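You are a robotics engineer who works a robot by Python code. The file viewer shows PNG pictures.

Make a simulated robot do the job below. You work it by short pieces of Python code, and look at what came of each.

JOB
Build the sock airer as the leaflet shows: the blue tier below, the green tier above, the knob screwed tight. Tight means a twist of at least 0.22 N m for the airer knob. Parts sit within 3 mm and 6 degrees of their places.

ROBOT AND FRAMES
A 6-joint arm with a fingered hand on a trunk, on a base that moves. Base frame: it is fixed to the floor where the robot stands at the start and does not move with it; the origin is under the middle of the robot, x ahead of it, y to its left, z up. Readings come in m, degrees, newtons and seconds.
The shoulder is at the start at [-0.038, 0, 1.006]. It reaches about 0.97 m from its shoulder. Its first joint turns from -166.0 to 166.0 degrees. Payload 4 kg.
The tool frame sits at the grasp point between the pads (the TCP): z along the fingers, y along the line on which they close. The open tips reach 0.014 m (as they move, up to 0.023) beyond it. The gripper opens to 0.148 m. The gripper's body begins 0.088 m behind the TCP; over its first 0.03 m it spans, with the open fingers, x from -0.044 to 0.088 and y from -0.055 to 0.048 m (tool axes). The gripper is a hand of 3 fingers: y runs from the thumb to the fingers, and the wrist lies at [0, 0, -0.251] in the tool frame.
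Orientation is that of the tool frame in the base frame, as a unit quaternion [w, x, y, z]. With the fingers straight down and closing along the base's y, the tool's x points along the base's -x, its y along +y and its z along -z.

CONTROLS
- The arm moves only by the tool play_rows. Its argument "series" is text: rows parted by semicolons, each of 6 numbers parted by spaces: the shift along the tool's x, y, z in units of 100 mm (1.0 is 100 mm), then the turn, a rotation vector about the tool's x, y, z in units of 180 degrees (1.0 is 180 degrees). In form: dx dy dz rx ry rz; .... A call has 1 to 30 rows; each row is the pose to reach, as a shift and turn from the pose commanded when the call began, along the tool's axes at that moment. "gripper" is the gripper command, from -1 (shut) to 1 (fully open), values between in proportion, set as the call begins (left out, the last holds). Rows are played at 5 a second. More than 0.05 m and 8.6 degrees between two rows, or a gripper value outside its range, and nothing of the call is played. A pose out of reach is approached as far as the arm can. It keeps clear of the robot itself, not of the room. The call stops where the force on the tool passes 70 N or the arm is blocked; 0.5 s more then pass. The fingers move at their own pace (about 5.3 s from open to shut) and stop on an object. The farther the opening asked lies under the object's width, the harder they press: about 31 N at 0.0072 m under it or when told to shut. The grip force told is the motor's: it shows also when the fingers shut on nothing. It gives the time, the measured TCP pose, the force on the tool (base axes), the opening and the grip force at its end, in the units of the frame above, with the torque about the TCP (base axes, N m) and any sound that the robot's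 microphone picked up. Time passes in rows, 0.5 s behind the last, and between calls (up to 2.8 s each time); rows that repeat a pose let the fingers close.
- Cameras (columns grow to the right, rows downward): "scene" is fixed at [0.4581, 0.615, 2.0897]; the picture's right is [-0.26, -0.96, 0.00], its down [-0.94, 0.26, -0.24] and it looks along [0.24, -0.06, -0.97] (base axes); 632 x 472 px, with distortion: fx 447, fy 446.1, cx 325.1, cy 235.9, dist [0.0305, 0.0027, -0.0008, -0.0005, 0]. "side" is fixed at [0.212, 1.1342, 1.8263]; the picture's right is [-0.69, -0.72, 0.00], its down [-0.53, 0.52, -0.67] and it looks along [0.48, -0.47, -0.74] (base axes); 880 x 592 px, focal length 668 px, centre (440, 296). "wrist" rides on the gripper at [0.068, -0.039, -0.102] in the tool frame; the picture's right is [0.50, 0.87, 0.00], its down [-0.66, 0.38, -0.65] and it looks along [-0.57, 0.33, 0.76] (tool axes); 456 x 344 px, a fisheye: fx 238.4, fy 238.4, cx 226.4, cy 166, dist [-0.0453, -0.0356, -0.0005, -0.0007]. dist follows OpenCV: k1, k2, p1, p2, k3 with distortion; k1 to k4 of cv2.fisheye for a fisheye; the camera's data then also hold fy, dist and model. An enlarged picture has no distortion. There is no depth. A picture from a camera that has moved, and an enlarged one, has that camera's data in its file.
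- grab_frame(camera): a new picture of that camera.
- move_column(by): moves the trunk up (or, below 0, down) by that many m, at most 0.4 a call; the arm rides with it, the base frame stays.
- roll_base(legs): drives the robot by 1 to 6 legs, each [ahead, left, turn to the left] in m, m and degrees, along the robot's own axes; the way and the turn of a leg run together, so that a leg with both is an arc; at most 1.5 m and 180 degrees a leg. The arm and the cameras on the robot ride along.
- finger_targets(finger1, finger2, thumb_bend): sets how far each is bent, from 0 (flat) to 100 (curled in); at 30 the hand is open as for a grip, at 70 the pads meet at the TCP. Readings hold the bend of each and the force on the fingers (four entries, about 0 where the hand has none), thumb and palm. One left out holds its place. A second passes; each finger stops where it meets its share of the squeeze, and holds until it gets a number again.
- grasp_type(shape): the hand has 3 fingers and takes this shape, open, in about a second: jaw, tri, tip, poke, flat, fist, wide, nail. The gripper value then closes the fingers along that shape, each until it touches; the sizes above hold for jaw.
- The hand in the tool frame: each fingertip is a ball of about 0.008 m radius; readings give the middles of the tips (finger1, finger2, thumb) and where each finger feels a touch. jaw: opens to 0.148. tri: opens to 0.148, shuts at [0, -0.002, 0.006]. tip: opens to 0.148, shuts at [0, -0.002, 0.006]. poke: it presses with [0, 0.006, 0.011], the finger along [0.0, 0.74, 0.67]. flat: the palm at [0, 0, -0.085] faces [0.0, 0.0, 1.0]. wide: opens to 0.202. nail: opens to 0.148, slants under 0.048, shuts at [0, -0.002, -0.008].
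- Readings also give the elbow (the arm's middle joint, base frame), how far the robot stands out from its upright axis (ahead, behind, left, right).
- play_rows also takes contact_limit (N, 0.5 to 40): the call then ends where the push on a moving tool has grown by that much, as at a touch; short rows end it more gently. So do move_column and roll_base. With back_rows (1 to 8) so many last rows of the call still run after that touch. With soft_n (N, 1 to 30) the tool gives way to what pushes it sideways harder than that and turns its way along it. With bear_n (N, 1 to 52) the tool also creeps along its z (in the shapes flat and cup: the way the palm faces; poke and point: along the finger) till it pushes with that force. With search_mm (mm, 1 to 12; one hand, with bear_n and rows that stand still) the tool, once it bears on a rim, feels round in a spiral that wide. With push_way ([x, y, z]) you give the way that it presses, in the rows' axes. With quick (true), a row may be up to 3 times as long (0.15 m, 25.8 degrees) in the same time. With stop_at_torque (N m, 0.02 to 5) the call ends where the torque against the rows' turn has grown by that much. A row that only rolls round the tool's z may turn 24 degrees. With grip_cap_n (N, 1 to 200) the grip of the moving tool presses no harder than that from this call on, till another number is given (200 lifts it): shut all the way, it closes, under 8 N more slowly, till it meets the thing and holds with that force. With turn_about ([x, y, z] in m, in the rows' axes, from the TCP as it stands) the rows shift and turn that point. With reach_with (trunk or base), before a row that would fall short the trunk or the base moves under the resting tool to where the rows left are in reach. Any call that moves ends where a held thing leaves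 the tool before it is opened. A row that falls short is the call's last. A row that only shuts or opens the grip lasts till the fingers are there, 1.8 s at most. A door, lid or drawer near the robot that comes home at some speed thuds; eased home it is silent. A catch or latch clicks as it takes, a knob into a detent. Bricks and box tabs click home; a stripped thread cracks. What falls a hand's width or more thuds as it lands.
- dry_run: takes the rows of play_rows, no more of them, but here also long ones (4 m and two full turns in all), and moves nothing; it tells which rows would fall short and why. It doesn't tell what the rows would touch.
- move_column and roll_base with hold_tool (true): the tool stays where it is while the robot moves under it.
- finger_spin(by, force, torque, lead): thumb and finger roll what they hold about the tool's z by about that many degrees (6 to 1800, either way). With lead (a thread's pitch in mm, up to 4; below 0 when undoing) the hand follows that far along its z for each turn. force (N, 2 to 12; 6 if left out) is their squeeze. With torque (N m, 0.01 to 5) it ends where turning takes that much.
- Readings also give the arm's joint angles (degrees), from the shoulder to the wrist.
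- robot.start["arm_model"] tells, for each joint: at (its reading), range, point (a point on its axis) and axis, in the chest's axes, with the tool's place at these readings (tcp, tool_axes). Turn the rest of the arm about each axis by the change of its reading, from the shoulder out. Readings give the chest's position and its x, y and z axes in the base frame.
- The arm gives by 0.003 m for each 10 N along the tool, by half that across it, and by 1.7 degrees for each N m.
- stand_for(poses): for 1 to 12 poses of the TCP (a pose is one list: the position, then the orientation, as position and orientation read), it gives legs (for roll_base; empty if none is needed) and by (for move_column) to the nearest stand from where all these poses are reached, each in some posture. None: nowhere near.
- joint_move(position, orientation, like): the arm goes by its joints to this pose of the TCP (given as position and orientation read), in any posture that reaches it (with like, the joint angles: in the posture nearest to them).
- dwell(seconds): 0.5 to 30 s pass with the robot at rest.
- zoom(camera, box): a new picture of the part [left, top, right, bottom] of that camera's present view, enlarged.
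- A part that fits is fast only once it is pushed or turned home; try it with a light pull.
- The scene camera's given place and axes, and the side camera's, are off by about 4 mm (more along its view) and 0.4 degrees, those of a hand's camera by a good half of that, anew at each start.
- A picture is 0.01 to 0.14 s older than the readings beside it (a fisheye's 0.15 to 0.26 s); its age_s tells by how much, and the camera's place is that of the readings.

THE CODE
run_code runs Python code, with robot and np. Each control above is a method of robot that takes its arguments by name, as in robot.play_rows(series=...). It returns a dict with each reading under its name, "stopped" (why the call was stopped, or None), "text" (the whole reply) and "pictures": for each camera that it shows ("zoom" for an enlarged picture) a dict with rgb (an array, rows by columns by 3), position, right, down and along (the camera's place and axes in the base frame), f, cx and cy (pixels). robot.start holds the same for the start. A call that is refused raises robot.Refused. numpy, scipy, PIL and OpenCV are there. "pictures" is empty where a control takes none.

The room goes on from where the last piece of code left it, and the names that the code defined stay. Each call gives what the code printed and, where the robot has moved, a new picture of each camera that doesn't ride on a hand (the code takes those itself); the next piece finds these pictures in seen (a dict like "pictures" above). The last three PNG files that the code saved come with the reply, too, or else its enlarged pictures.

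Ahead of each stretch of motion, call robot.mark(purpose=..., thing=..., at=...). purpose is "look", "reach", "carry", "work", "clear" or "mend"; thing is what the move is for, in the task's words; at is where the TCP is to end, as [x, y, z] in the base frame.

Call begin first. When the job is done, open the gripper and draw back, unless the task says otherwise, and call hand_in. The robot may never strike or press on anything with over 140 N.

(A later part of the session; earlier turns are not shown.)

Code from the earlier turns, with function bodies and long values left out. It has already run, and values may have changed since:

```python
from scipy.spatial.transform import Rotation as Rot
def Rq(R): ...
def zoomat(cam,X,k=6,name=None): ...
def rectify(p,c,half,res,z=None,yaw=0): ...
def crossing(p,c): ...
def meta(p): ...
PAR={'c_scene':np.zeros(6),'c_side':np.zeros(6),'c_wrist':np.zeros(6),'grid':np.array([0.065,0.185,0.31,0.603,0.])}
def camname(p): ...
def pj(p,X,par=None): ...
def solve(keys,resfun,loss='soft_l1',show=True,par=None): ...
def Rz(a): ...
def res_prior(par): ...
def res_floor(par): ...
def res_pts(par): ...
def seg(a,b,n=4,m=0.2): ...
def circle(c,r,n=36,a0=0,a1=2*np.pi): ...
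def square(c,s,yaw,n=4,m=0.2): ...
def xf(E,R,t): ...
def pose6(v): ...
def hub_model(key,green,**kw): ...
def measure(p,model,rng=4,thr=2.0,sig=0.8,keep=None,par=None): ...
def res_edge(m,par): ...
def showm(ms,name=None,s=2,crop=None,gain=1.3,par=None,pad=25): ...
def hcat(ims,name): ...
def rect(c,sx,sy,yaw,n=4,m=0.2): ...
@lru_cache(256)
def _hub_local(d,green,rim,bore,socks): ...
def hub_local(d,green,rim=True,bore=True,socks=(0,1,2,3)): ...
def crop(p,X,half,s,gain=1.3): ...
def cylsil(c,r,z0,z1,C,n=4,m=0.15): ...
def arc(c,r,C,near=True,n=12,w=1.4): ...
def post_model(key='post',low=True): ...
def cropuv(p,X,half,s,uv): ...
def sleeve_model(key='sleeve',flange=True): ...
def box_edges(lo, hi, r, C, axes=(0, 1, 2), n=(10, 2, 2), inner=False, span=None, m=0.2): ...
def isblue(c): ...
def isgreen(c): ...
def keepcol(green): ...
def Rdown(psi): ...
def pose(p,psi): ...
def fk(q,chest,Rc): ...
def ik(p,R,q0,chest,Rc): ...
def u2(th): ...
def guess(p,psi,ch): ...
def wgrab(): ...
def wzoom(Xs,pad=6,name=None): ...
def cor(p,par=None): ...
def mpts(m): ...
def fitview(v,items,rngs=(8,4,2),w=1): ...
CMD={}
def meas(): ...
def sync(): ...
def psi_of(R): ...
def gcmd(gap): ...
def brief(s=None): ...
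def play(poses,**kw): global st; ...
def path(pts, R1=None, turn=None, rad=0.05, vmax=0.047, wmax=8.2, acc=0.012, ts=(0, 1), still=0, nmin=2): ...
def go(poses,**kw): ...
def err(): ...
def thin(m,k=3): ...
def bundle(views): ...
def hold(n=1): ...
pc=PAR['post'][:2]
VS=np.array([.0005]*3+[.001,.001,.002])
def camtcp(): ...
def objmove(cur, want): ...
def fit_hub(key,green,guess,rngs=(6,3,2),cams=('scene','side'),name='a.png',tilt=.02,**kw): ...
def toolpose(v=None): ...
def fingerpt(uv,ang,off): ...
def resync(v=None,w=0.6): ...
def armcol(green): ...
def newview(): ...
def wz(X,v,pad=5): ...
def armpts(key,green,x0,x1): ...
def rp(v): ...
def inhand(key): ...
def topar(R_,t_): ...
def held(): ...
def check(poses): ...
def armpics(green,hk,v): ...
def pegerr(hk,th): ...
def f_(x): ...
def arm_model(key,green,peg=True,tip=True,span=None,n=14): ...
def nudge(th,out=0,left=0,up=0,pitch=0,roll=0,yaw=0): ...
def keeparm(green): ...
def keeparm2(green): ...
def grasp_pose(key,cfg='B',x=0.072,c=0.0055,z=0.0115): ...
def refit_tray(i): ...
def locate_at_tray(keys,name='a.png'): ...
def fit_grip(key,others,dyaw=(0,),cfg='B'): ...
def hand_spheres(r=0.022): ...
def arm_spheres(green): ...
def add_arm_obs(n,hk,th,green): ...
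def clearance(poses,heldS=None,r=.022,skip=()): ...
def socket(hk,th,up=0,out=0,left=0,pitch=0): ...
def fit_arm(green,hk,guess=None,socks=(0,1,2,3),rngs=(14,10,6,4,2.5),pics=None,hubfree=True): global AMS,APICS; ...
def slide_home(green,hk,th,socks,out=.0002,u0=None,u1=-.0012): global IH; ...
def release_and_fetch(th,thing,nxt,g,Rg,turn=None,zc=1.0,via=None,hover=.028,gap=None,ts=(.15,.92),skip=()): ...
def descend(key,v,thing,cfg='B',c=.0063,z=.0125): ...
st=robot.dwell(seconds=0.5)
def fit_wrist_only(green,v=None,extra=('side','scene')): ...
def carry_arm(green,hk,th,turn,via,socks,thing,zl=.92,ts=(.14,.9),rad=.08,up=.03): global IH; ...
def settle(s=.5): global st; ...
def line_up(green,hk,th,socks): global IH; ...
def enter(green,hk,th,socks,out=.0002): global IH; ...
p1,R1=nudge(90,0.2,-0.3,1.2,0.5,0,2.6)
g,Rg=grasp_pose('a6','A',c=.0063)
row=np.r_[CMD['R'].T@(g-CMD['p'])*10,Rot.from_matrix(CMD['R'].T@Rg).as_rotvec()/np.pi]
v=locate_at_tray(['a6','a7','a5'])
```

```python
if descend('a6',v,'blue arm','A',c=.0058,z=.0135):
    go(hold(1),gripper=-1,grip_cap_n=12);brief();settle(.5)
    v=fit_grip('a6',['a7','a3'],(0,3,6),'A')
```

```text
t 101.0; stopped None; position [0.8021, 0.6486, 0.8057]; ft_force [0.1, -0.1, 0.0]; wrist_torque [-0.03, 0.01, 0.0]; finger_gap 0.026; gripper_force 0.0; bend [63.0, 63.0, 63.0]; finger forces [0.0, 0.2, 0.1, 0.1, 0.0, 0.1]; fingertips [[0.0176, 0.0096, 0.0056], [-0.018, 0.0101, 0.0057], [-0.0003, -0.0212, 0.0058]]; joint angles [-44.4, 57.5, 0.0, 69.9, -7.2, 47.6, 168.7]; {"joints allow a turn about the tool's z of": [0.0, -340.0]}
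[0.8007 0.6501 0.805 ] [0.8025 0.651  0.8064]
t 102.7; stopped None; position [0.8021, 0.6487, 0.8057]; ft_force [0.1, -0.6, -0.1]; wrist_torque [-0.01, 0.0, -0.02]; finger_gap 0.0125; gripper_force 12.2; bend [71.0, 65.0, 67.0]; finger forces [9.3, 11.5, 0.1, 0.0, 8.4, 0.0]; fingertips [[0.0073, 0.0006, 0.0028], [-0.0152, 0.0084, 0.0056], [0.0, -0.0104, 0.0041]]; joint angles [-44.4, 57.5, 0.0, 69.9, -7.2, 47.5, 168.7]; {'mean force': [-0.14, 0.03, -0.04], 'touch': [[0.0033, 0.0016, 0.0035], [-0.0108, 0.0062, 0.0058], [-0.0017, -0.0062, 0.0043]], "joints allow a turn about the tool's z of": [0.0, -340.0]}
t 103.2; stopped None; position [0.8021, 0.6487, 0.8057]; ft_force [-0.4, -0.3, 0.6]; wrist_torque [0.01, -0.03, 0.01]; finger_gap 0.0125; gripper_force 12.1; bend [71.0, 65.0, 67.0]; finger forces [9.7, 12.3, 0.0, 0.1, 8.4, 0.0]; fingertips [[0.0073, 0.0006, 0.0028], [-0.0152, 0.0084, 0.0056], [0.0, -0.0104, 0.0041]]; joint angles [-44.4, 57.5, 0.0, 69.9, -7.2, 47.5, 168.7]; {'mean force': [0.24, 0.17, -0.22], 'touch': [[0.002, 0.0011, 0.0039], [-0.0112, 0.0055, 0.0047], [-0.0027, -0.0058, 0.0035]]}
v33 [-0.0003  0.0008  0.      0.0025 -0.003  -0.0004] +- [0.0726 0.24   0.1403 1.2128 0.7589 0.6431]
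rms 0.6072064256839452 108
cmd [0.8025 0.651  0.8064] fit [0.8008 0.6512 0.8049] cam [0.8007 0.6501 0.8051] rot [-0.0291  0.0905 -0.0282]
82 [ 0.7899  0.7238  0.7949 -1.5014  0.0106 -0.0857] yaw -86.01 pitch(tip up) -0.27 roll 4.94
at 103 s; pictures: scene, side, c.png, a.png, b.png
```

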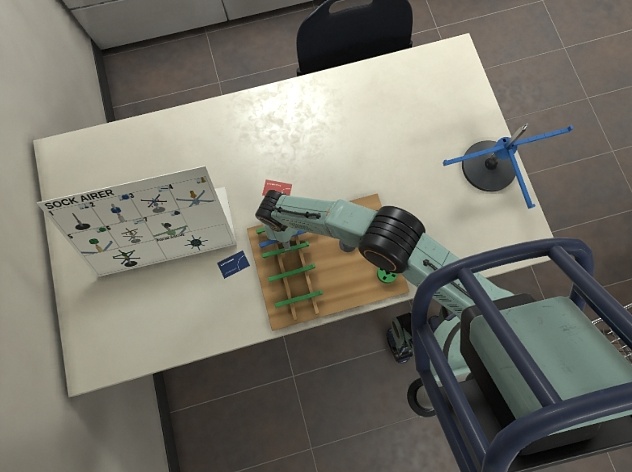

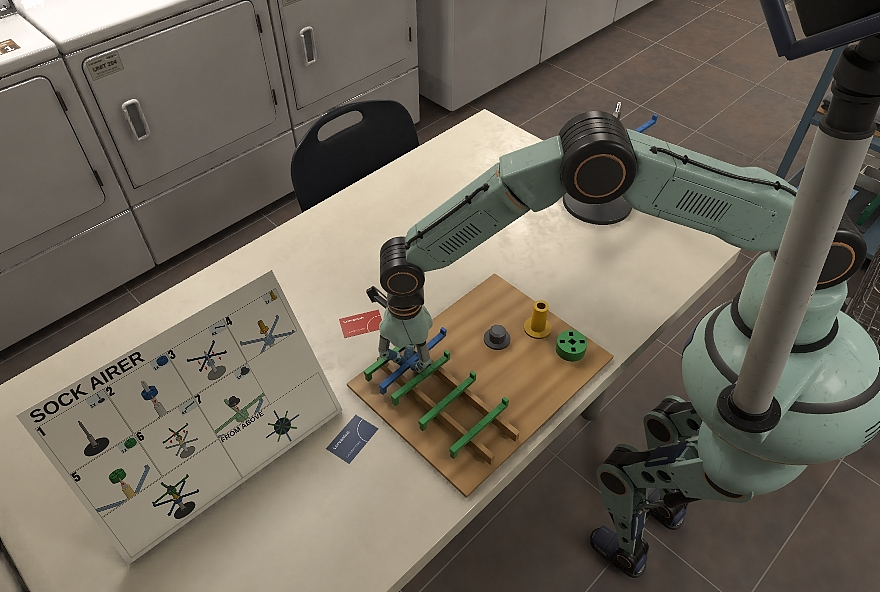

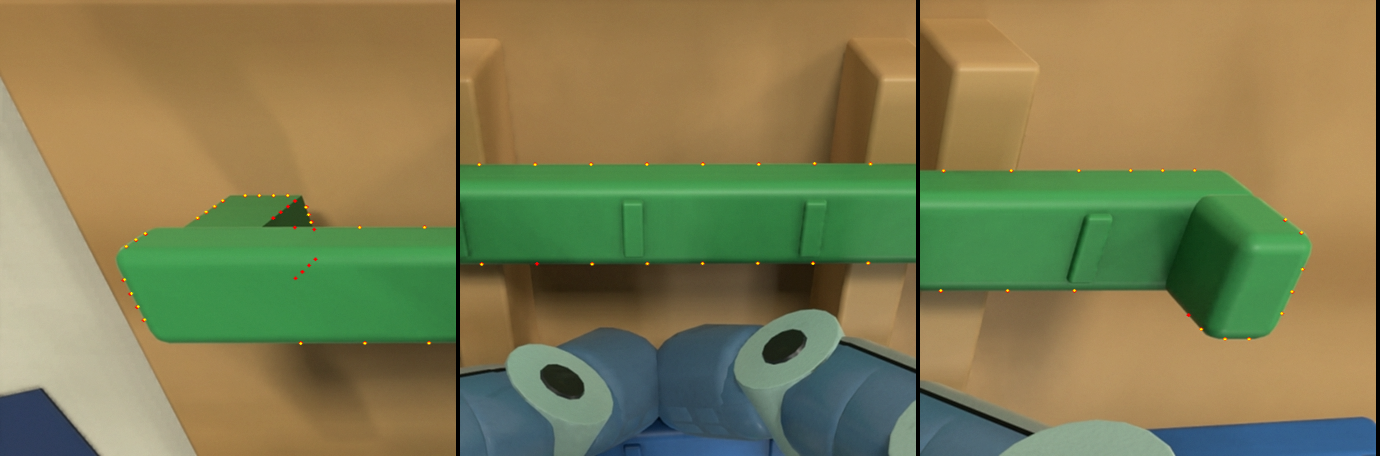

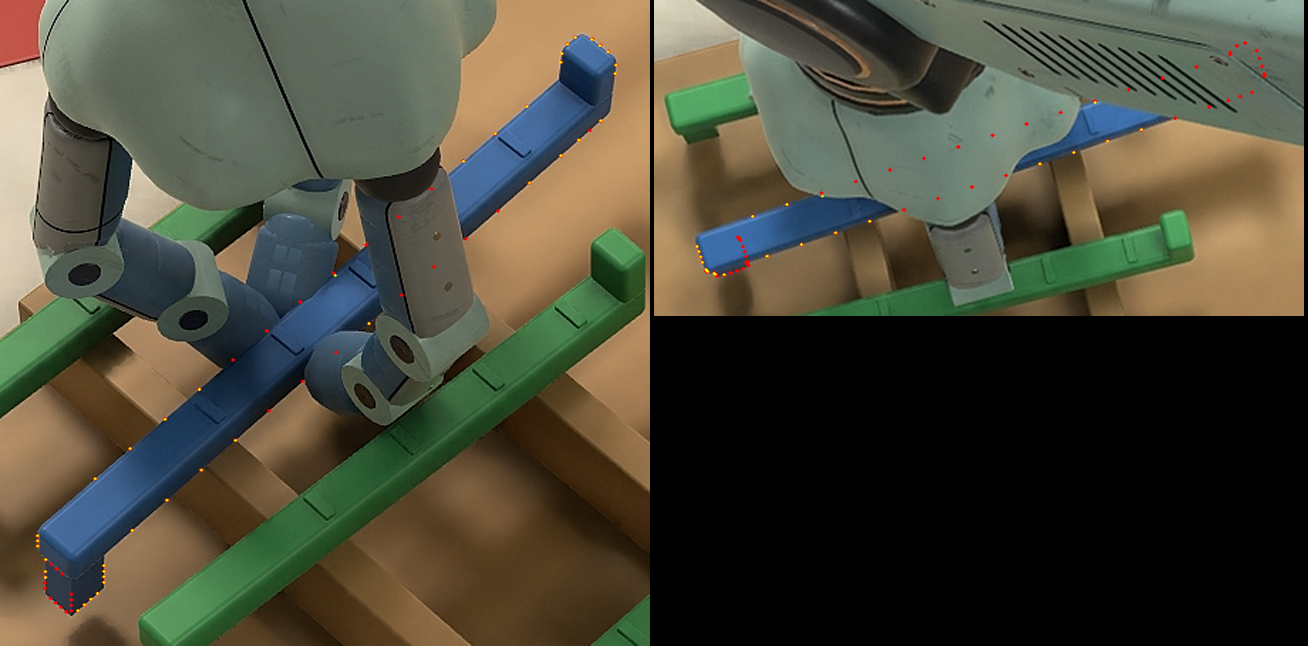

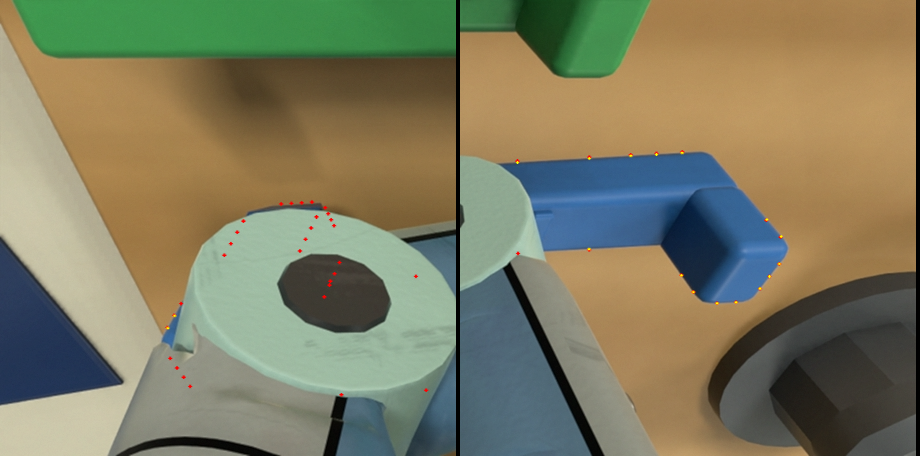

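```python
CMD['p']=toolpose(v)[0]
PAR['hb'][4]=0.01
carry_arm(0,'hb',0,86,[[.975,.2,1.01]],(0,),'blue arm')
```

```text
rows 24 min [-45.  33.   0.  69.  -7.  48.  14.] max [ 20.  57.   0.  85.  -1.  62. 169.] err 0.0
clearance {'post': (4, 22), 'hubb': (13, 22), 'b180': (29, 22), 'b270': (17, 22), 'b90': (17, 22), 'b90t': (52, 17)} of 24
t 108.8; stopped None; position [0.9545, -0.0247, 0.9455]; ft_force [-0.2, -0.5, 0.1]; wrist_torque [0.02, 0.0, -0.01]; finger_gap 0.0121; gripper_force 12.1; bend [71.0, 65.0, 67.0]; finger forces [10.0, 11.5, 0.1, 0.0, 8.3, 0.0]; fingertips [[0.0052, 0.0013, 0.0046], [-0.0162, 0.0085, 0.0067], [0.0, -0.0104, 0.0041]]; joint angles [20.2, 42.2, 0.0, 71.4, -1.2, 55.8, 14.2]; {'mean force': [-0.23, -0.17, -0.33], 'touch': [[0.0021, 0.0011, 0.0037], [-0.0108, 0.0064, 0.0053], [-0.0018, -0.0067, 0.0042]]}
ah [ 0.8789 -0.0273  0.9374 -0.0349  0.0467  0.0044] +- [0.0787 0.1313 0.1368 1.1369 5.6524 1.0679]
v34 [ 0.0005 -0.0002 -0.0004  0.0002  0.0003  0.0021] +- [0.3598 0.1974 0.1897 1.4458 1.2882 1.4742]
hb [ 0.8577 -0.0285  0.9063  0.0068  0.0013 -0.0285] +- [0.0791 0.1278 0.119  5.117  3.1724 2.7241]
rms 0.9039806722612879 253
yaw -1.99 pitch(tip up) -0.35 roll 2.67 [55, 47, 11, 14] tool-cmd [-0.2238 -0.2596 -2.0213]
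in hand [-43.5015 -59.0622   7.0627] [121.6174   2.5527   7.1067]
peg end vs socket (out, left, up) mm [ 2.0683  1.9359 12.4679] rot deg [ 2.5755  1.9232 -2.4273] seat gap 30.504129689083783
at 109 s; pictures: scene, side, a.png, b.png
```

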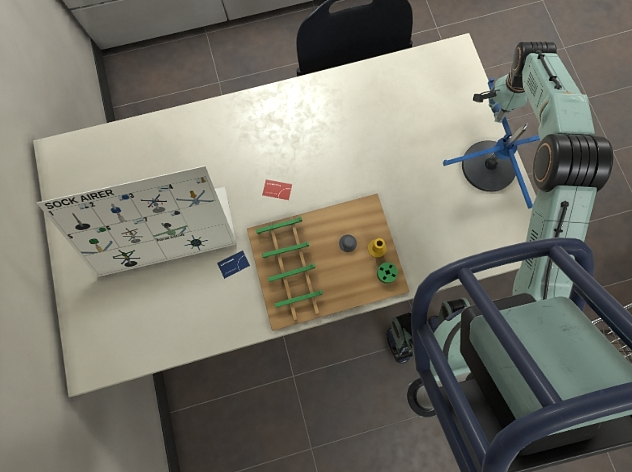

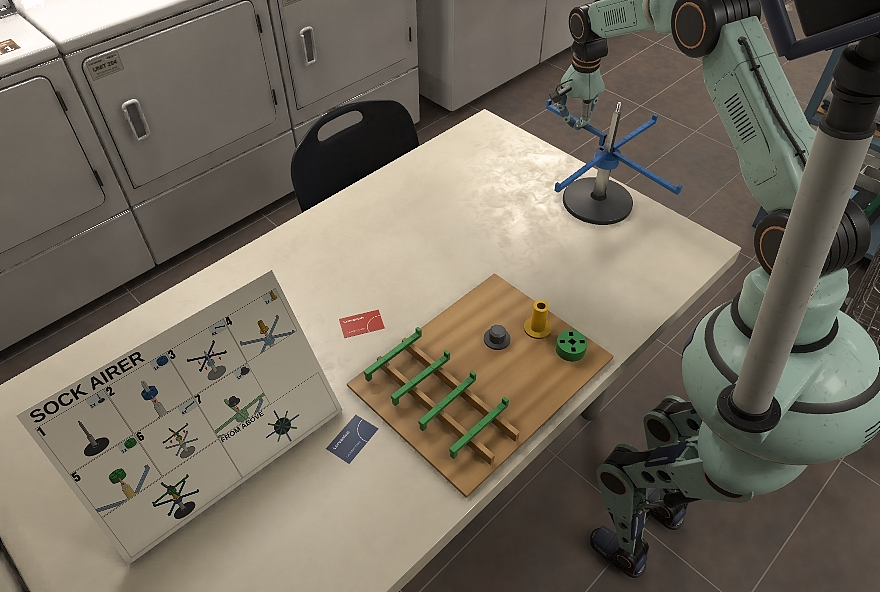

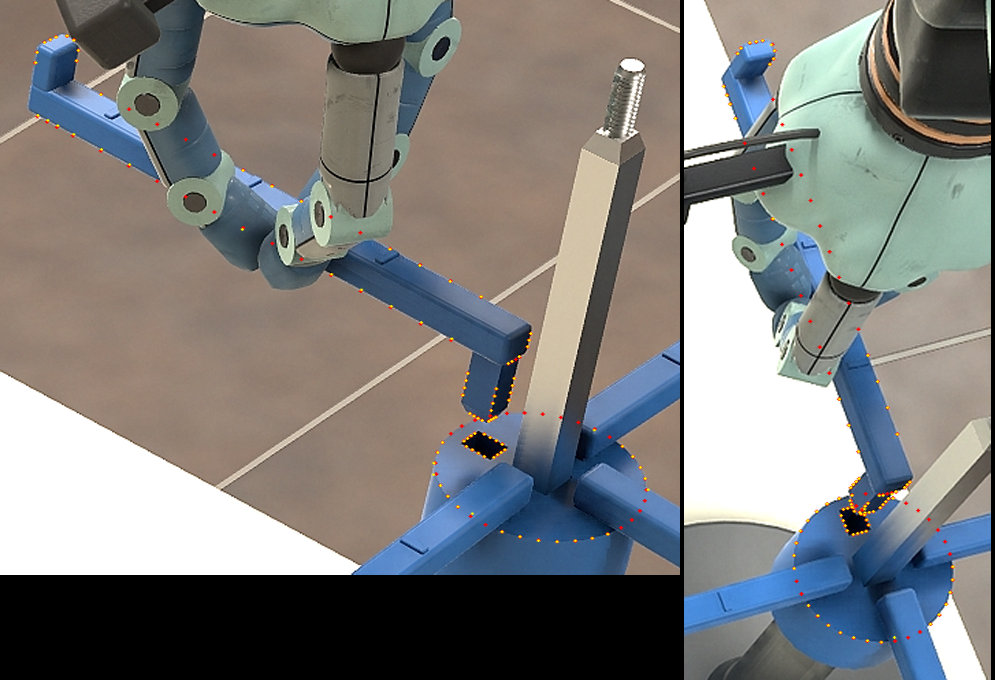

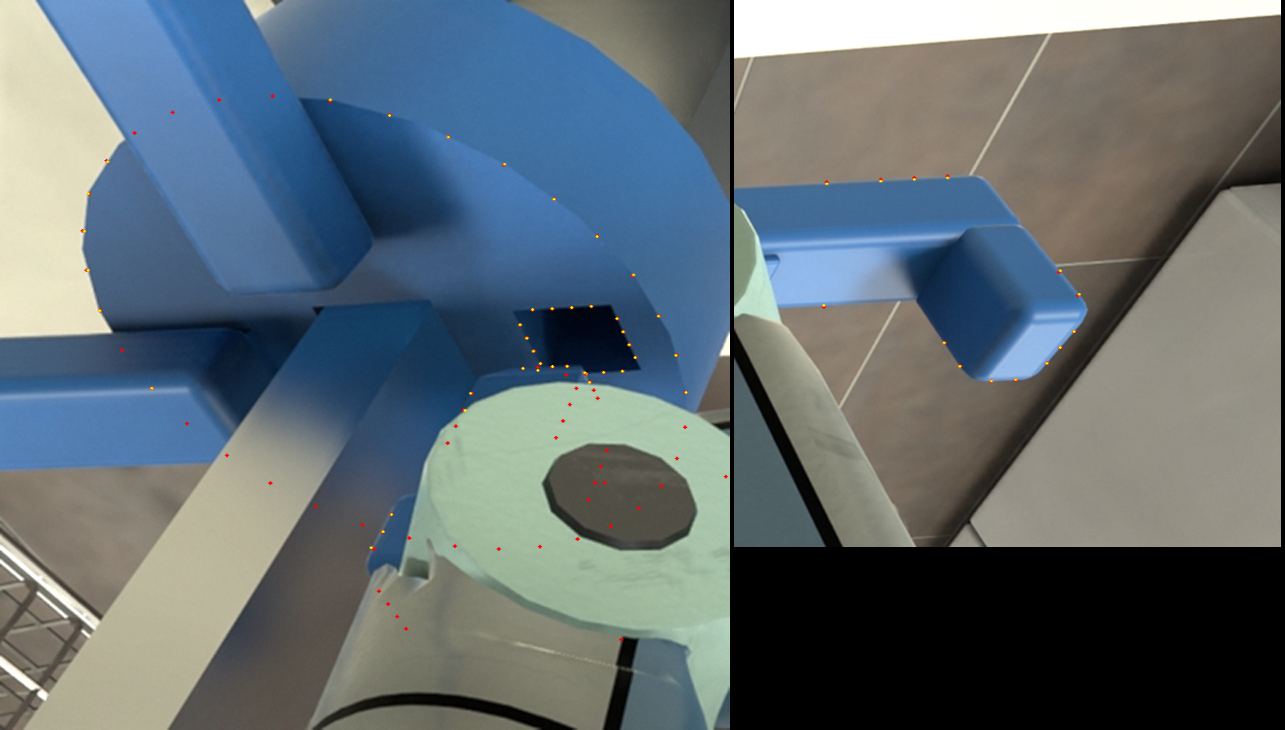

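```python
def pegerr(hk,th):
    s=socket(hk,th);Rs,ts=pose6(s);R_,t_=pose6(PAR['ah']);e=Rs.T@(t_+R_@[0,0,-.018]-ts);rv=np.degrees(Rot.from_matrix(Rs.T@R_).as_rotvec())
    print('peg end vs socket (out, left, up) mm',e*1000,'rot deg',rv,'seat gap',(t_[2]-ts[2])*1000);PE[:]=np.r_[e*1000,rv,(t_[2]-ts[2])*1000]
PE=np.zeros(7)
line_up(0,'hb',0,())
if np.abs(PE[:2]).max()<2.5 and np.abs(PE[3:6]).max()<2.5 and PE[6]>20.5: enter(0,'hb',0,())
```

```text
t 110.6; stopped None; position [0.9496, -0.0222, 0.9426]; ft_force [0.1, 1.1, -0.3]; wrist_torque [0.0, 0.0, 0.01]; finger_gap 0.012; gripper_force 12.2; bend [72.0, 65.0, 67.0]; finger forces [10.1, 11.2, 0.0, 0.2, 8.6, 0.1]; fingertips [[0.006, 0.0012, 0.0028], [-0.0143, 0.009, 0.0066], [0.0, -0.0104, 0.0041]]; joint angles [19.4, 40.3, 0.0, 76.1, -3.4, 50.6, 14.0]; {'mean force': [-0.22, -0.04, -0.35], 'touch': [[0.002, 0.001, 0.0042], [-0.0108, 0.0064, 0.0052], [-0.0014, -0.0058, 0.0041]]}
ah [ 0.8765 -0.0297  0.9295  0.0328  0.0246 -0.0421] +- [0.0823 0.1478 0.1554 1.4032 5.5882 1.3868]
v35 [ 0.0011  0.001   0.0001  0.0004 -0.0005  0.0011] +- [0.4111 0.2092 0.2025 1.5921 1.4335 1.6473]
hb [ 0.8577 -0.0286  0.9063  0.0068 -0.0004 -0.0293] +- [ 0.0983  0.135   0.1505 30.0001  3.5755  4.4316]
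rms 1.0130706287618527 197
yaw 1.85 pitch(tip up) 2.45 roll 1.33 [53, 43, 9, 15] tool-cmd [-0.5847 -0.1029 -1.2808]
in hand [-44.5231 -58.319    8.7906] [122.846    1.2034   8.1267]
peg end vs socket (out, left, up) mm [ 0.2058 -0.7909  4.5943] rot deg [ 1.42   -0.7566  1.4731] seat gap 22.577436587554512
t 112.2; stopped None; position [0.9514, -0.022, 0.934]; ft_force [-0.4, -0.7, -1.1]; wrist_torque [-0.01, 0.04, 0.02]; finger_gap 0.0121; gripper_force 11.8; bend [72.0, 65.0, 67.0]; finger forces [9.9, 11.8, 0.0, 0.0, 9.4, 0.1]; fingertips [[0.006, 0.0012, 0.0028], [-0.0152, 0.0085, 0.0061], [0.0, -0.0104, 0.0041]]; joint angles [18.7, 41.4, 0.0, 75.6, -6.0, 50.3, 18.0]; {'touch': [[0.0026, -0.0001, 0.0038], [-0.0112, 0.0048, 0.0046], [-0.0025, -0.0061, 0.0037]], "joints allow a turn about the tool's z of": [150.0, -190.0]}
ah [ 0.877  -0.0277  0.9241 -0.0151 -0.0119 -0.0203] +- [0.1035 0.1771 0.2382 1.5234 7.3999 1.8321]
v36 [ 0.0017  0.0009  0.0003  0.0003 -0.0004 -0.002 ] +- [0.4654 0.2168 0.2173 1.5227 1.4658 1.8021]
hb [ 0.858  -0.0288  0.9061  0.0071  0.0018 -0.023 ] +- [ 0.113   0.1712  0.1956 30.0065  3.6213  4.5708]
rms 1.0122044294345438 176
yaw -0.86 pitch(tip up) 1.17 roll -0.66 [39, 45, 2, 15] tool-cmd [ 0.6152 -1.5567 -0.7324]
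in hand [-43.9691 -59.9      7.0959] [122.2042   2.0848   7.7623]
peg end vs socket (out, left, up) mm [-0.0821  0.6971 -0.4236] rot deg [-0.7882  0.153  -1.2668] seat gap 17.57080265887101
at 112 s; pictures: scene, side, a.png, b.png
```

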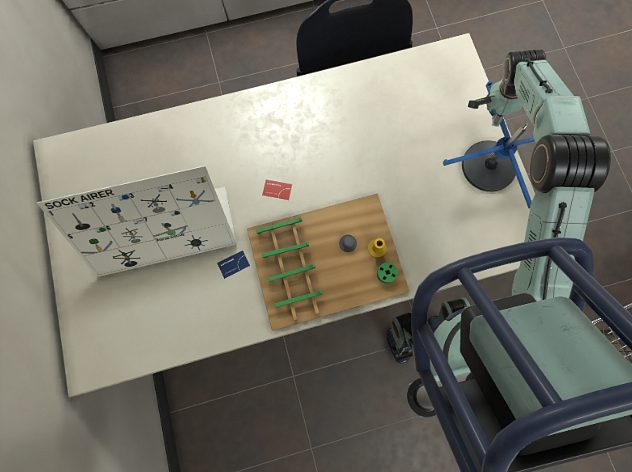

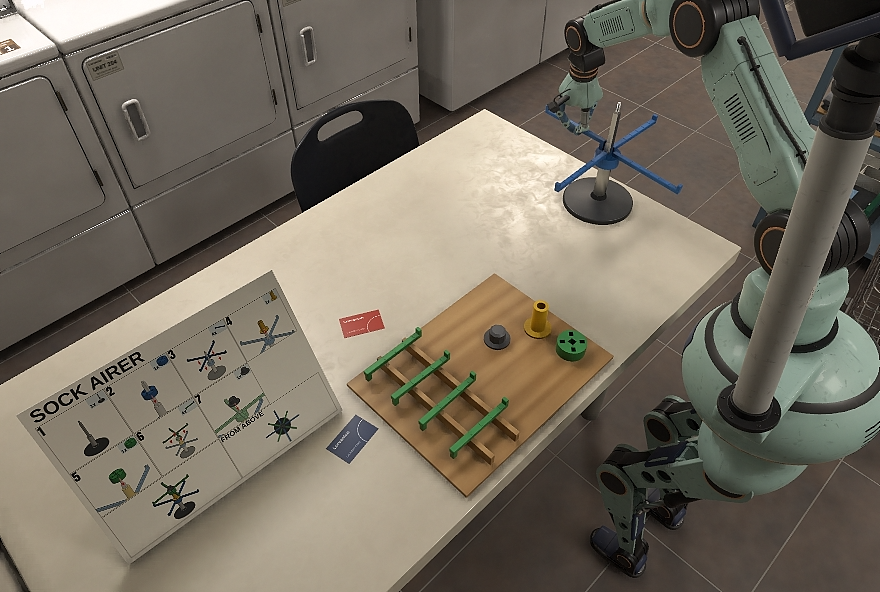

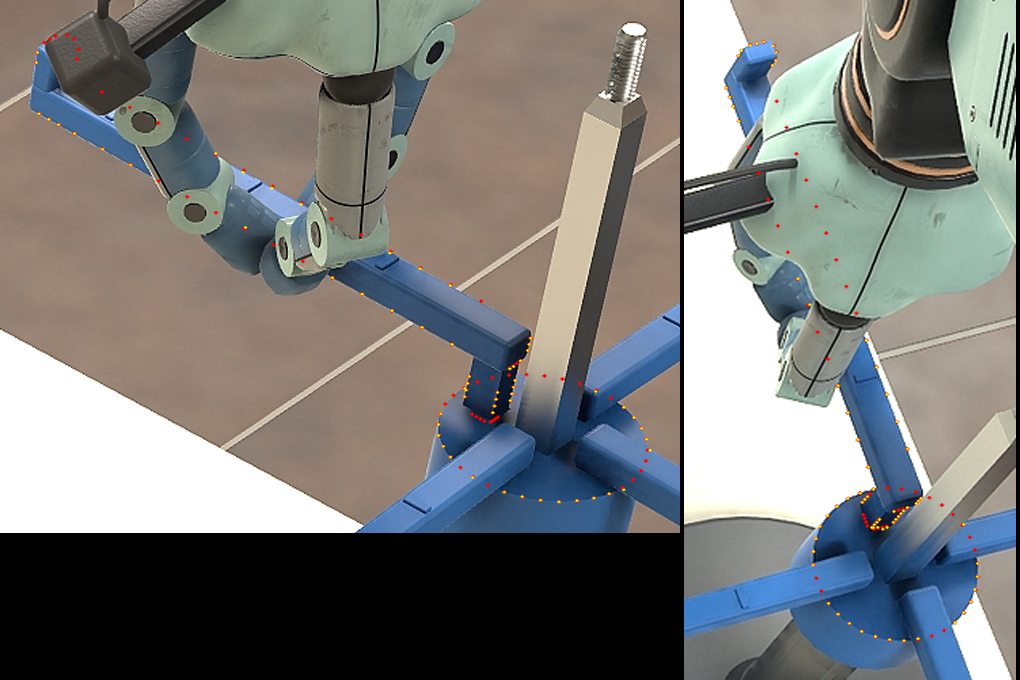

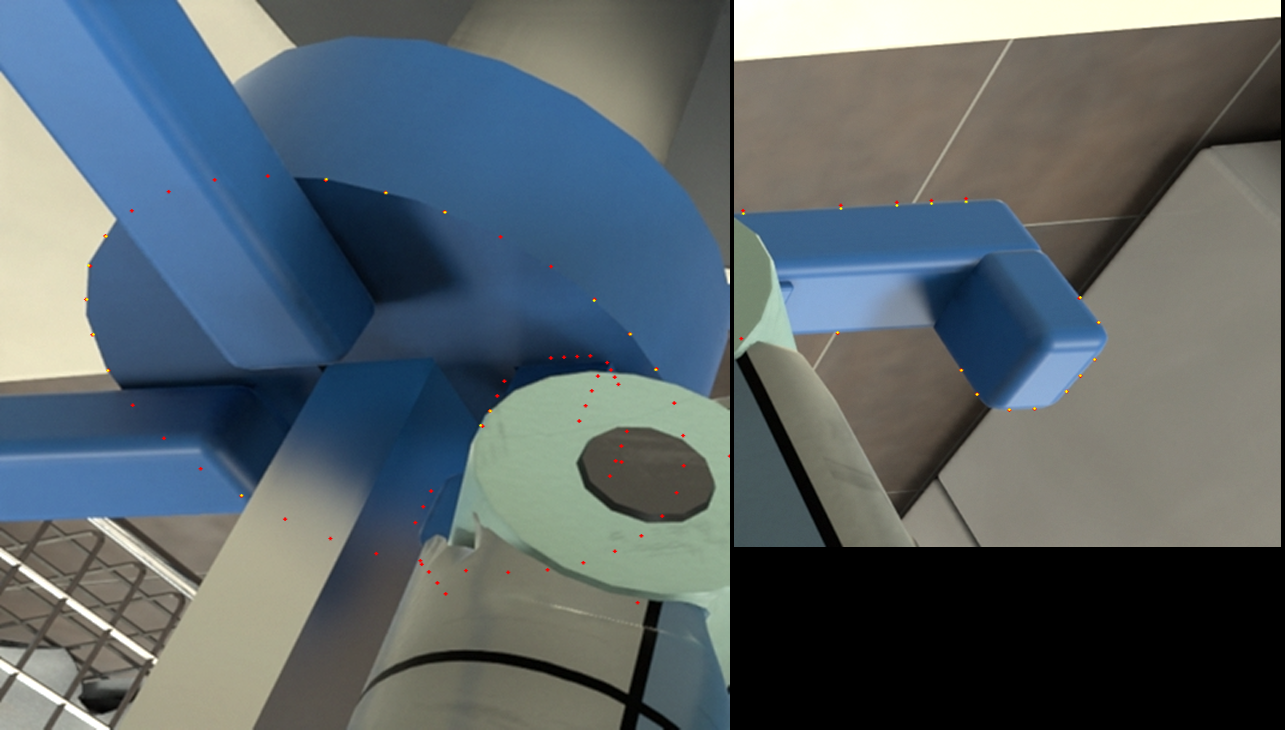

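```python
slide_home(0,'hb',0,(),out=.0003)
```

```text
t 114.5; stopped None; position [0.9519, -0.0218, 0.9153]; ft_force [-1.0, -0.2, 0.3]; wrist_torque [-0.02, 0.08, 0.0]; finger_gap 0.0123; gripper_force 11.7; bend [72.0, 65.0, 67.0]; finger forces [10.2, 12.1, 0.1, 0.0, 9.7, 0.0]; fingertips [[0.006, 0.0012, 0.0028], [-0.0152, 0.0085, 0.0061], [0.0, -0.0104, 0.0041]]; joint angles [18.9, 42.9, 0.0, 76.2, -4.9, 48.1, 15.9]; {'touch': [[0.0025, 0.0003, 0.0046], [-0.0118, 0.0049, 0.0054], [-0.0018, -0.0062, 0.0041]], "joints allow a turn about the tool's z of": [150.0, -180.0]}
ah [ 0.8774 -0.0281  0.906   0.001   0.0067  0.0068] +- [ 0.1276  0.1984  0.274   1.4448 12.4391  1.7518]
v37 [-0.0009 -0.0003 -0.0009  0.      0.0006 -0.0011] +- [0.4644 0.2033 0.2325 1.4747 1.609  1.7876]
hb [ 0.8582 -0.0286  0.9058  0.0071  0.0023  0.0026] +- [ 0.1099  0.1583  0.1707 29.9998  3.3532  3.7868]
rms 0.776113878466877 137
yaw 0.06 pitch(tip up) -0.39 roll 0.39 [23, 27, 4, 10] tool-cmd [ 0.1132 -1.1161 -2.1175]
in hand [-43.7379 -59.7497   5.0672] [121.8567   3.8499   8.0488]
peg end vs socket (out, left, up) mm [ -0.3686   0.4567 -17.7996] rot deg [ 0.2525  0.2367 -0.3484] seat gap 0.2016950506059656
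at 115 s; pictures: scene, side, a.png, b.png
```

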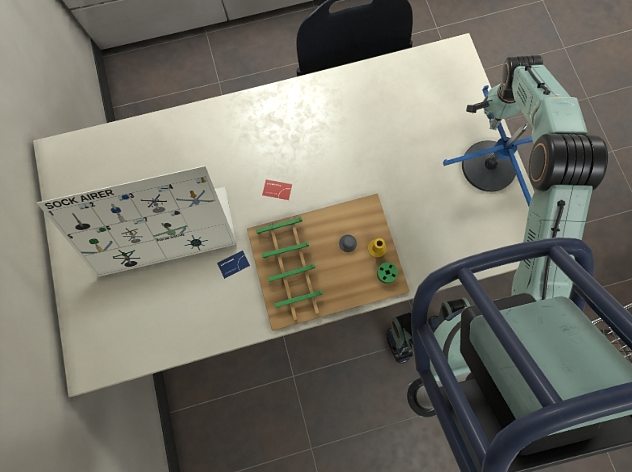

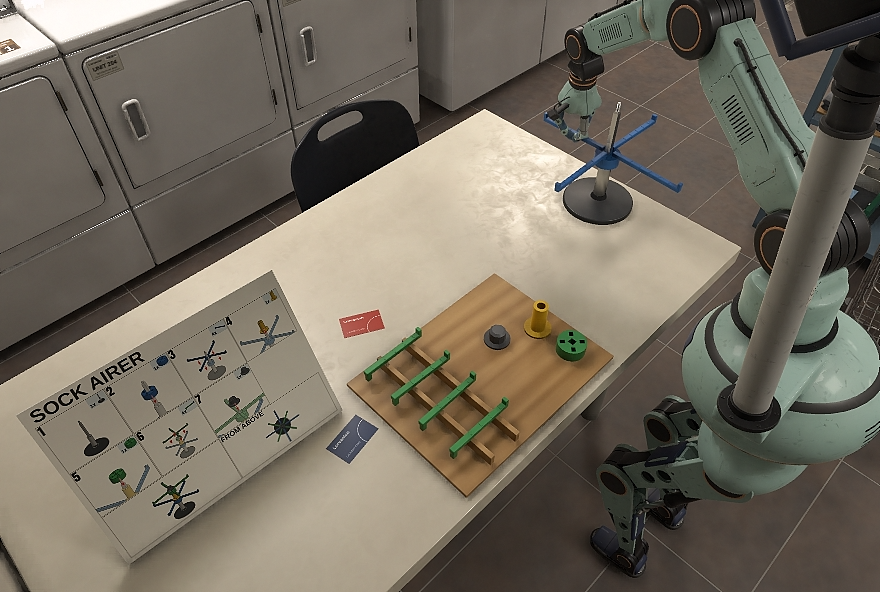

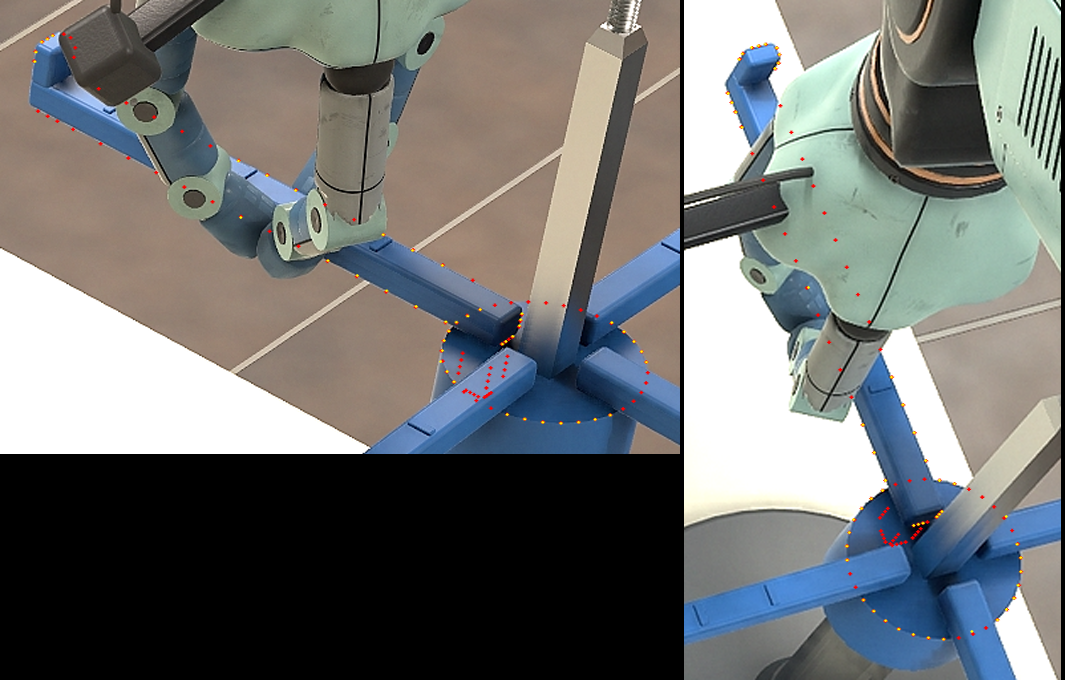

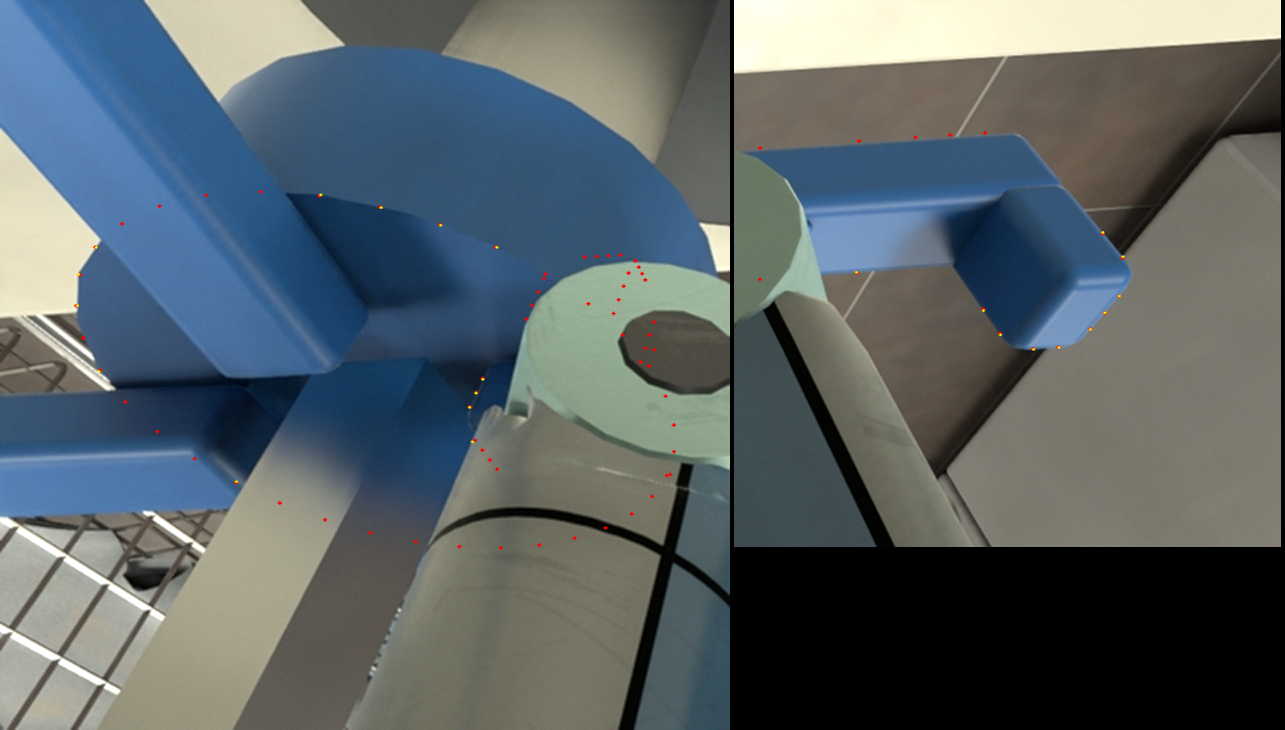

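```python
g=PAR['sleeve']+[0,0,-.007]
release_and_fetch(0,'blue arm','yellow spacer',g,Rdown(-60),zc=1.02,via=[[.95,.15,1.02]],hover=.035,gap=.046,skip=('sleeve',),ts=(.3,.95))
add_arm_obs('b0','hb',0,0)
v=newview();wgrab()
ms=fitview(v,[(wz(mpts(m),v),m,k) for m,k in((sleeve_model(),None),(hub_model('h_green',1),keepcol(1)))],(14,7,3,2),w=1.5)
print(CMD['p'],toolpose(v)[0],camtcp(),np.degrees(Rot.from_matrix(toolpose(v)[1]@CMD['R'].T).as_rotvec()))
hcat([showm([m],None,1.2) for m in ms],'a.png');zoomat('scene',[*pc,.91],3.5,'b.png');
```

```text
rows 20 min [-30.  14.   0.  73. -10.  22.   8.] max [ 19.  42.   0. 128.  -4.  59.  25.] err 0.0
clearance {'post': (34, 1), 'hubb': (40, 1), 'b270': (60, 1), 'b90': (41, 1)} of 20
t 115.8; stopped None; position [0.952, -0.0218, 0.9154]; ft_force [0.5, 0.4, 0.5]; wrist_torque [-0.02, -0.01, 0.01]; finger_gap 0.0307; gripper_force 0.0; bend [62.0, 61.0, 62.0]; finger forces [0.1, 0.0, 0.0, 0.0, 0.0, 0.0]; fingertips [[0.0189, 0.0114, 0.0059], [-0.0212, 0.0124, 0.0055], [0.0002, -0.023, 0.0064]]; joint angles [18.9, 42.8, 0.0, 76.2, -4.9, 48.0, 15.9]; {'mean force': [0.23, -0.04, -0.1], "joints allow a turn about the tool's z of": [150.0, -180.0]}
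t 120.0; stopped None; position [0.6945, 0.3915, 0.8686]; ft_force [-0.1, 0.6, -0.4]; wrist_torque [0.01, -0.01, 0.0]; finger_gap 0.0462; gripper_force 0.1; bend [58.0, 58.0, 58.0]; finger forces [0.0, 0.0, 0.0, 0.0, 0.1, 0.0]; fingertips [[0.027, 0.015, 0.0072], [-0.0267, 0.0166, 0.0059], [0.0002, -0.0306, 0.0059]]; joint angles [-28.7, 24.2, 0.0, 127.8, -9.9, 21.6, 7.6]; {'mean force': [0.1, 0.23, 0.11], "joints allow a turn about the tool's z of": [160.0, -180.0]}
v38 [-0.      0.0011  0.0004  0.0002  0.0024 -0.0008] +- [0.117  0.0858 0.0375 0.486  0.6272 0.2709]
rms 0.7938968615657683 204
[0.6946 0.3919 0.8671] [0.6935 0.3917 0.8686] [0.6939 0.3907 0.8684] [0.0389 0.129  0.0667]
at 120 s; pictures: scene, side, a.png, b.png
```

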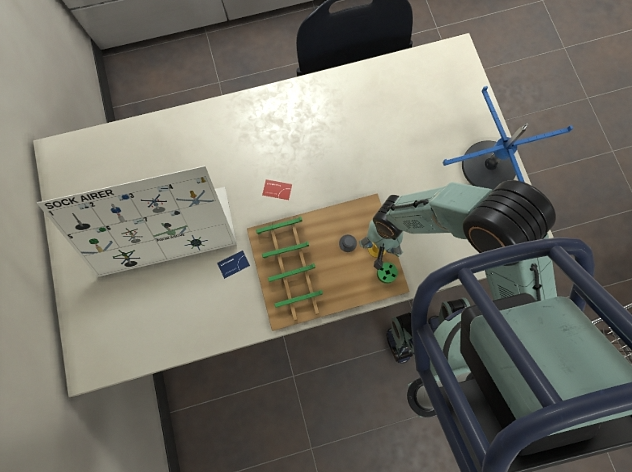

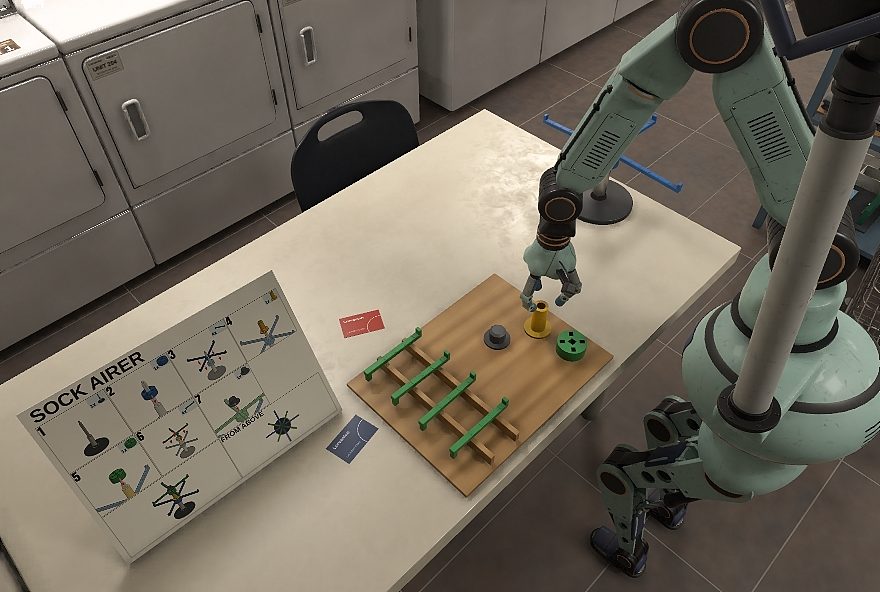

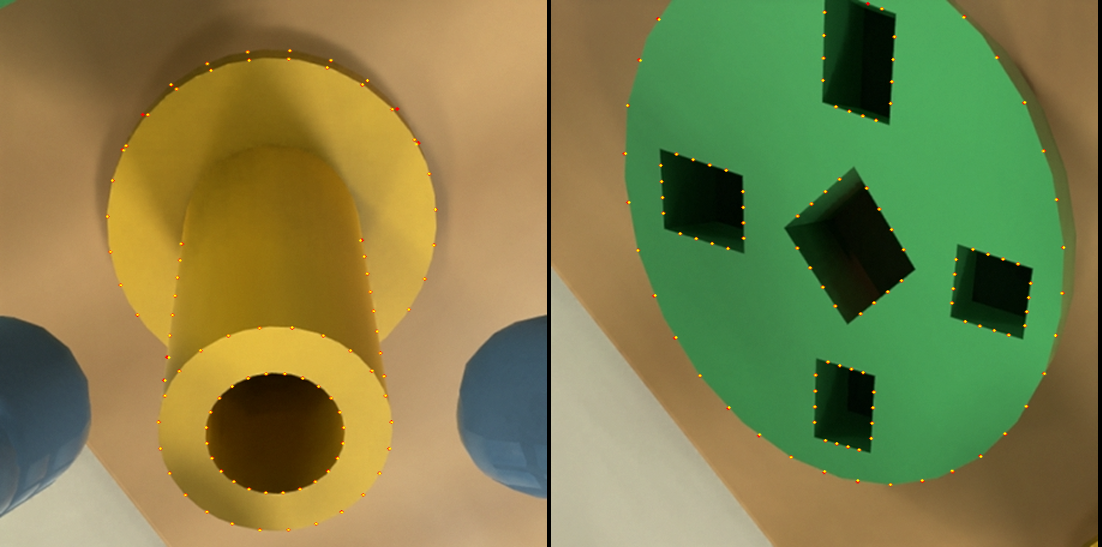

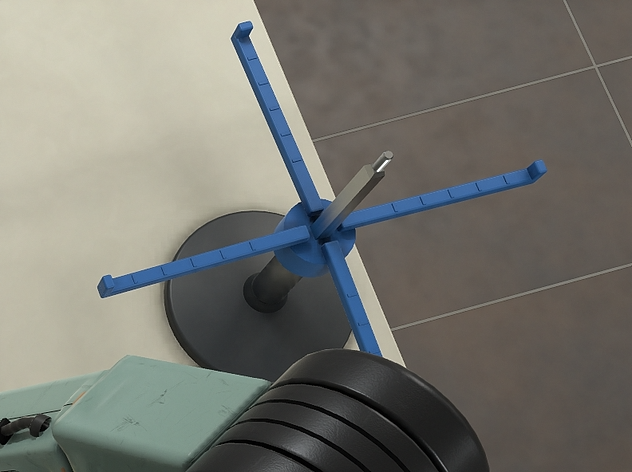

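```python
CMD['p']=(CMD['p']+toolpose(v)[0])/2
go(path([g],vmax=.014,acc=.008));brief()
go(hold(1),gripper=-1,grip_cap_n=10);brief()
assert min(np.array(st['finger forces'])[[0,1,4]])>4 and .02<st['finger_gap']<.033
robot.mark(purpose='carry',thing='yellow spacer',at=[float(pc[0]),float(pc[1]),0.979])
p0=CMD['p']
rows=path([[p0[0],p0[1],0.96],[0.79,0.18,1.14],[pc[0],pc[1],1.15],[pc[0],pc[1],1.112]],rad=0.07,still=1)
IH=(np.eye(3),np.zeros(3));assert check(rows) and clearance(rows,np.array([np.r_[u2(a)*r_+[0,0,.06],.005] for a in range(0,360,30) for r_ in(.008,.016,.024)]),skip=('sleeve',))>.002
go(rows);settle(.7)
def isyellow(c): return c[0]>c[2]*1.9 and c[1]>c[2]*1.6
def fit_sleeve(guess,flange=True):
    PAR['sh']=np.r_[guess,0,0];m=sleeve_model('sh',flange);v=newview();wgrab()
    pics=[zoomat(c,np.array(guess)-[0,0,.05],6) for c in('scene','side')]+[wz(mpts(m),v,8)]
    for rng in(14,8,4,2):
        ms=[measure(q,m,rng*(1.6 if q.get('_v') else 1),keep=lambda i,a,b,e:isyellow(a) or isyellow(b)) for q in pics];ms[2]['sd']=1.
        solve(['sh',v],lambda par:[res_edge(m_,par) for m_ in ms]+[par[v]/VS/1.5],show=rng==2,loss='soft_l1' if rng>5 else 'cauchy')
    hcat([showm([m_],None,500,True,pad=45) for m_ in ms],'a.png')
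    s=PAR['sh'];cur=np.r_[s[:3],0,s[3:]];R_,t_=pose6(cur);print('bottom',t_+R_@[0,0,-.0701],'post',pc,'tool',toolpose(v)[0],CMD['p']);return cur
cur=fit_sleeve(CMD['p']+[0,0,.006])
```

```text
t 121.2; stopped None; position [0.6958, 0.3909, 0.8335]; ft_force [-0.5, 0.9, 0.2]; wrist_torque [0.01, 0.01, -0.01]; finger_gap 0.0462; gripper_force 0.1; bend [58.0, 58.0, 58.0]; finger forces [0.0, 0.0, 0.0, 0.0, 0.1, 0.1]; fingertips [[0.027, 0.015, 0.0072], [-0.0267, 0.0166, 0.0059], [0.0002, -0.0306, 0.0059]]; joint angles [-28.3, 29.7, 0.0, 127.2, -12.5, 16.8, 10.0]; {"joints allow a turn about the tool's z of": [160.0, -180.0]}
t 122.7; stopped None; position [0.696, 0.3911, 0.8333]; ft_force [-0.8, 1.3, 0.2]; wrist_torque [-0.04, 0.02, 0.02]; finger_gap 0.0257; gripper_force 7.2; bend [64.0, 63.0, 63.0]; finger forces [5.7, 6.5, 0.0, 0.0, 6.3, 0.1]; fingertips [[0.0179, 0.0101, 0.0053], [-0.0184, 0.01, 0.0057], [0.0, -0.0194, 0.0059]]; joint angles [-28.3, 29.7, 0.0, 127.2, -12.5, 16.8, 10.0]; {'mean force': [0.14, -0.24, -0.02], 'touch': [[0.0122, 0.0084, 0.0056], [-0.013, 0.0068, 0.0059], [0.0, -0.0135, 0.0064]], "joints allow a turn about the tool's z of": [160.0, -180.0]}
rows 19 min [-29.   1.   0.  78. -12.  18. -58.] max [ 27.  29.   0. 128.   4.  76.  10.] err 0.0
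clearance {'post': (7, 18)} of 19
t 127.6; stopped None; position [0.8614, -0.0314, 1.1105]; ft_force [0.1, 0.0, -0.5]; wrist_torque [0.0, 0.02, -0.03]; finger_gap 0.025; gripper_force 6.7; bend [64.0, 63.0, 63.0]; finger forces [5.9, 6.6, 0.0, 0.0, 6.5, 0.0]; fingertips [[0.0173, 0.0102, 0.0052], [-0.0184, 0.01, 0.0057], [0.0, -0.0194, 0.0059]]; joint angles [26.7, 22.8, 0.0, 78.4, 3.6, 72.0, -57.7]; {'mean force': [0.01, -0.12, -0.46], 'touch': [[0.0134, 0.0075, 0.0055], [-0.0131, 0.0068, 0.0062], [-0.0005, -0.0142, 0.0057]]}
sh [ 0.8614 -0.0292  1.1168  0.0141 -0.0031] +- [0.0508 0.0709 0.0616 1.0263 1.0177]
v39 [ 0.0022  0.0001  0.0006 -0.0004  0.0019  0.0003] +- [0.2932 0.2559 0.1521 1.1968 1.813  2.9604]
rms 0.5498182851328424 252
bottom [ 0.8617 -0.0282  1.0467] post [ 0.8588 -0.0297] tool [ 0.8613 -0.0299  1.1099] [ 0.8588 -0.0297  1.112 ]
at 128 s; pictures: scene, side, a.png
```

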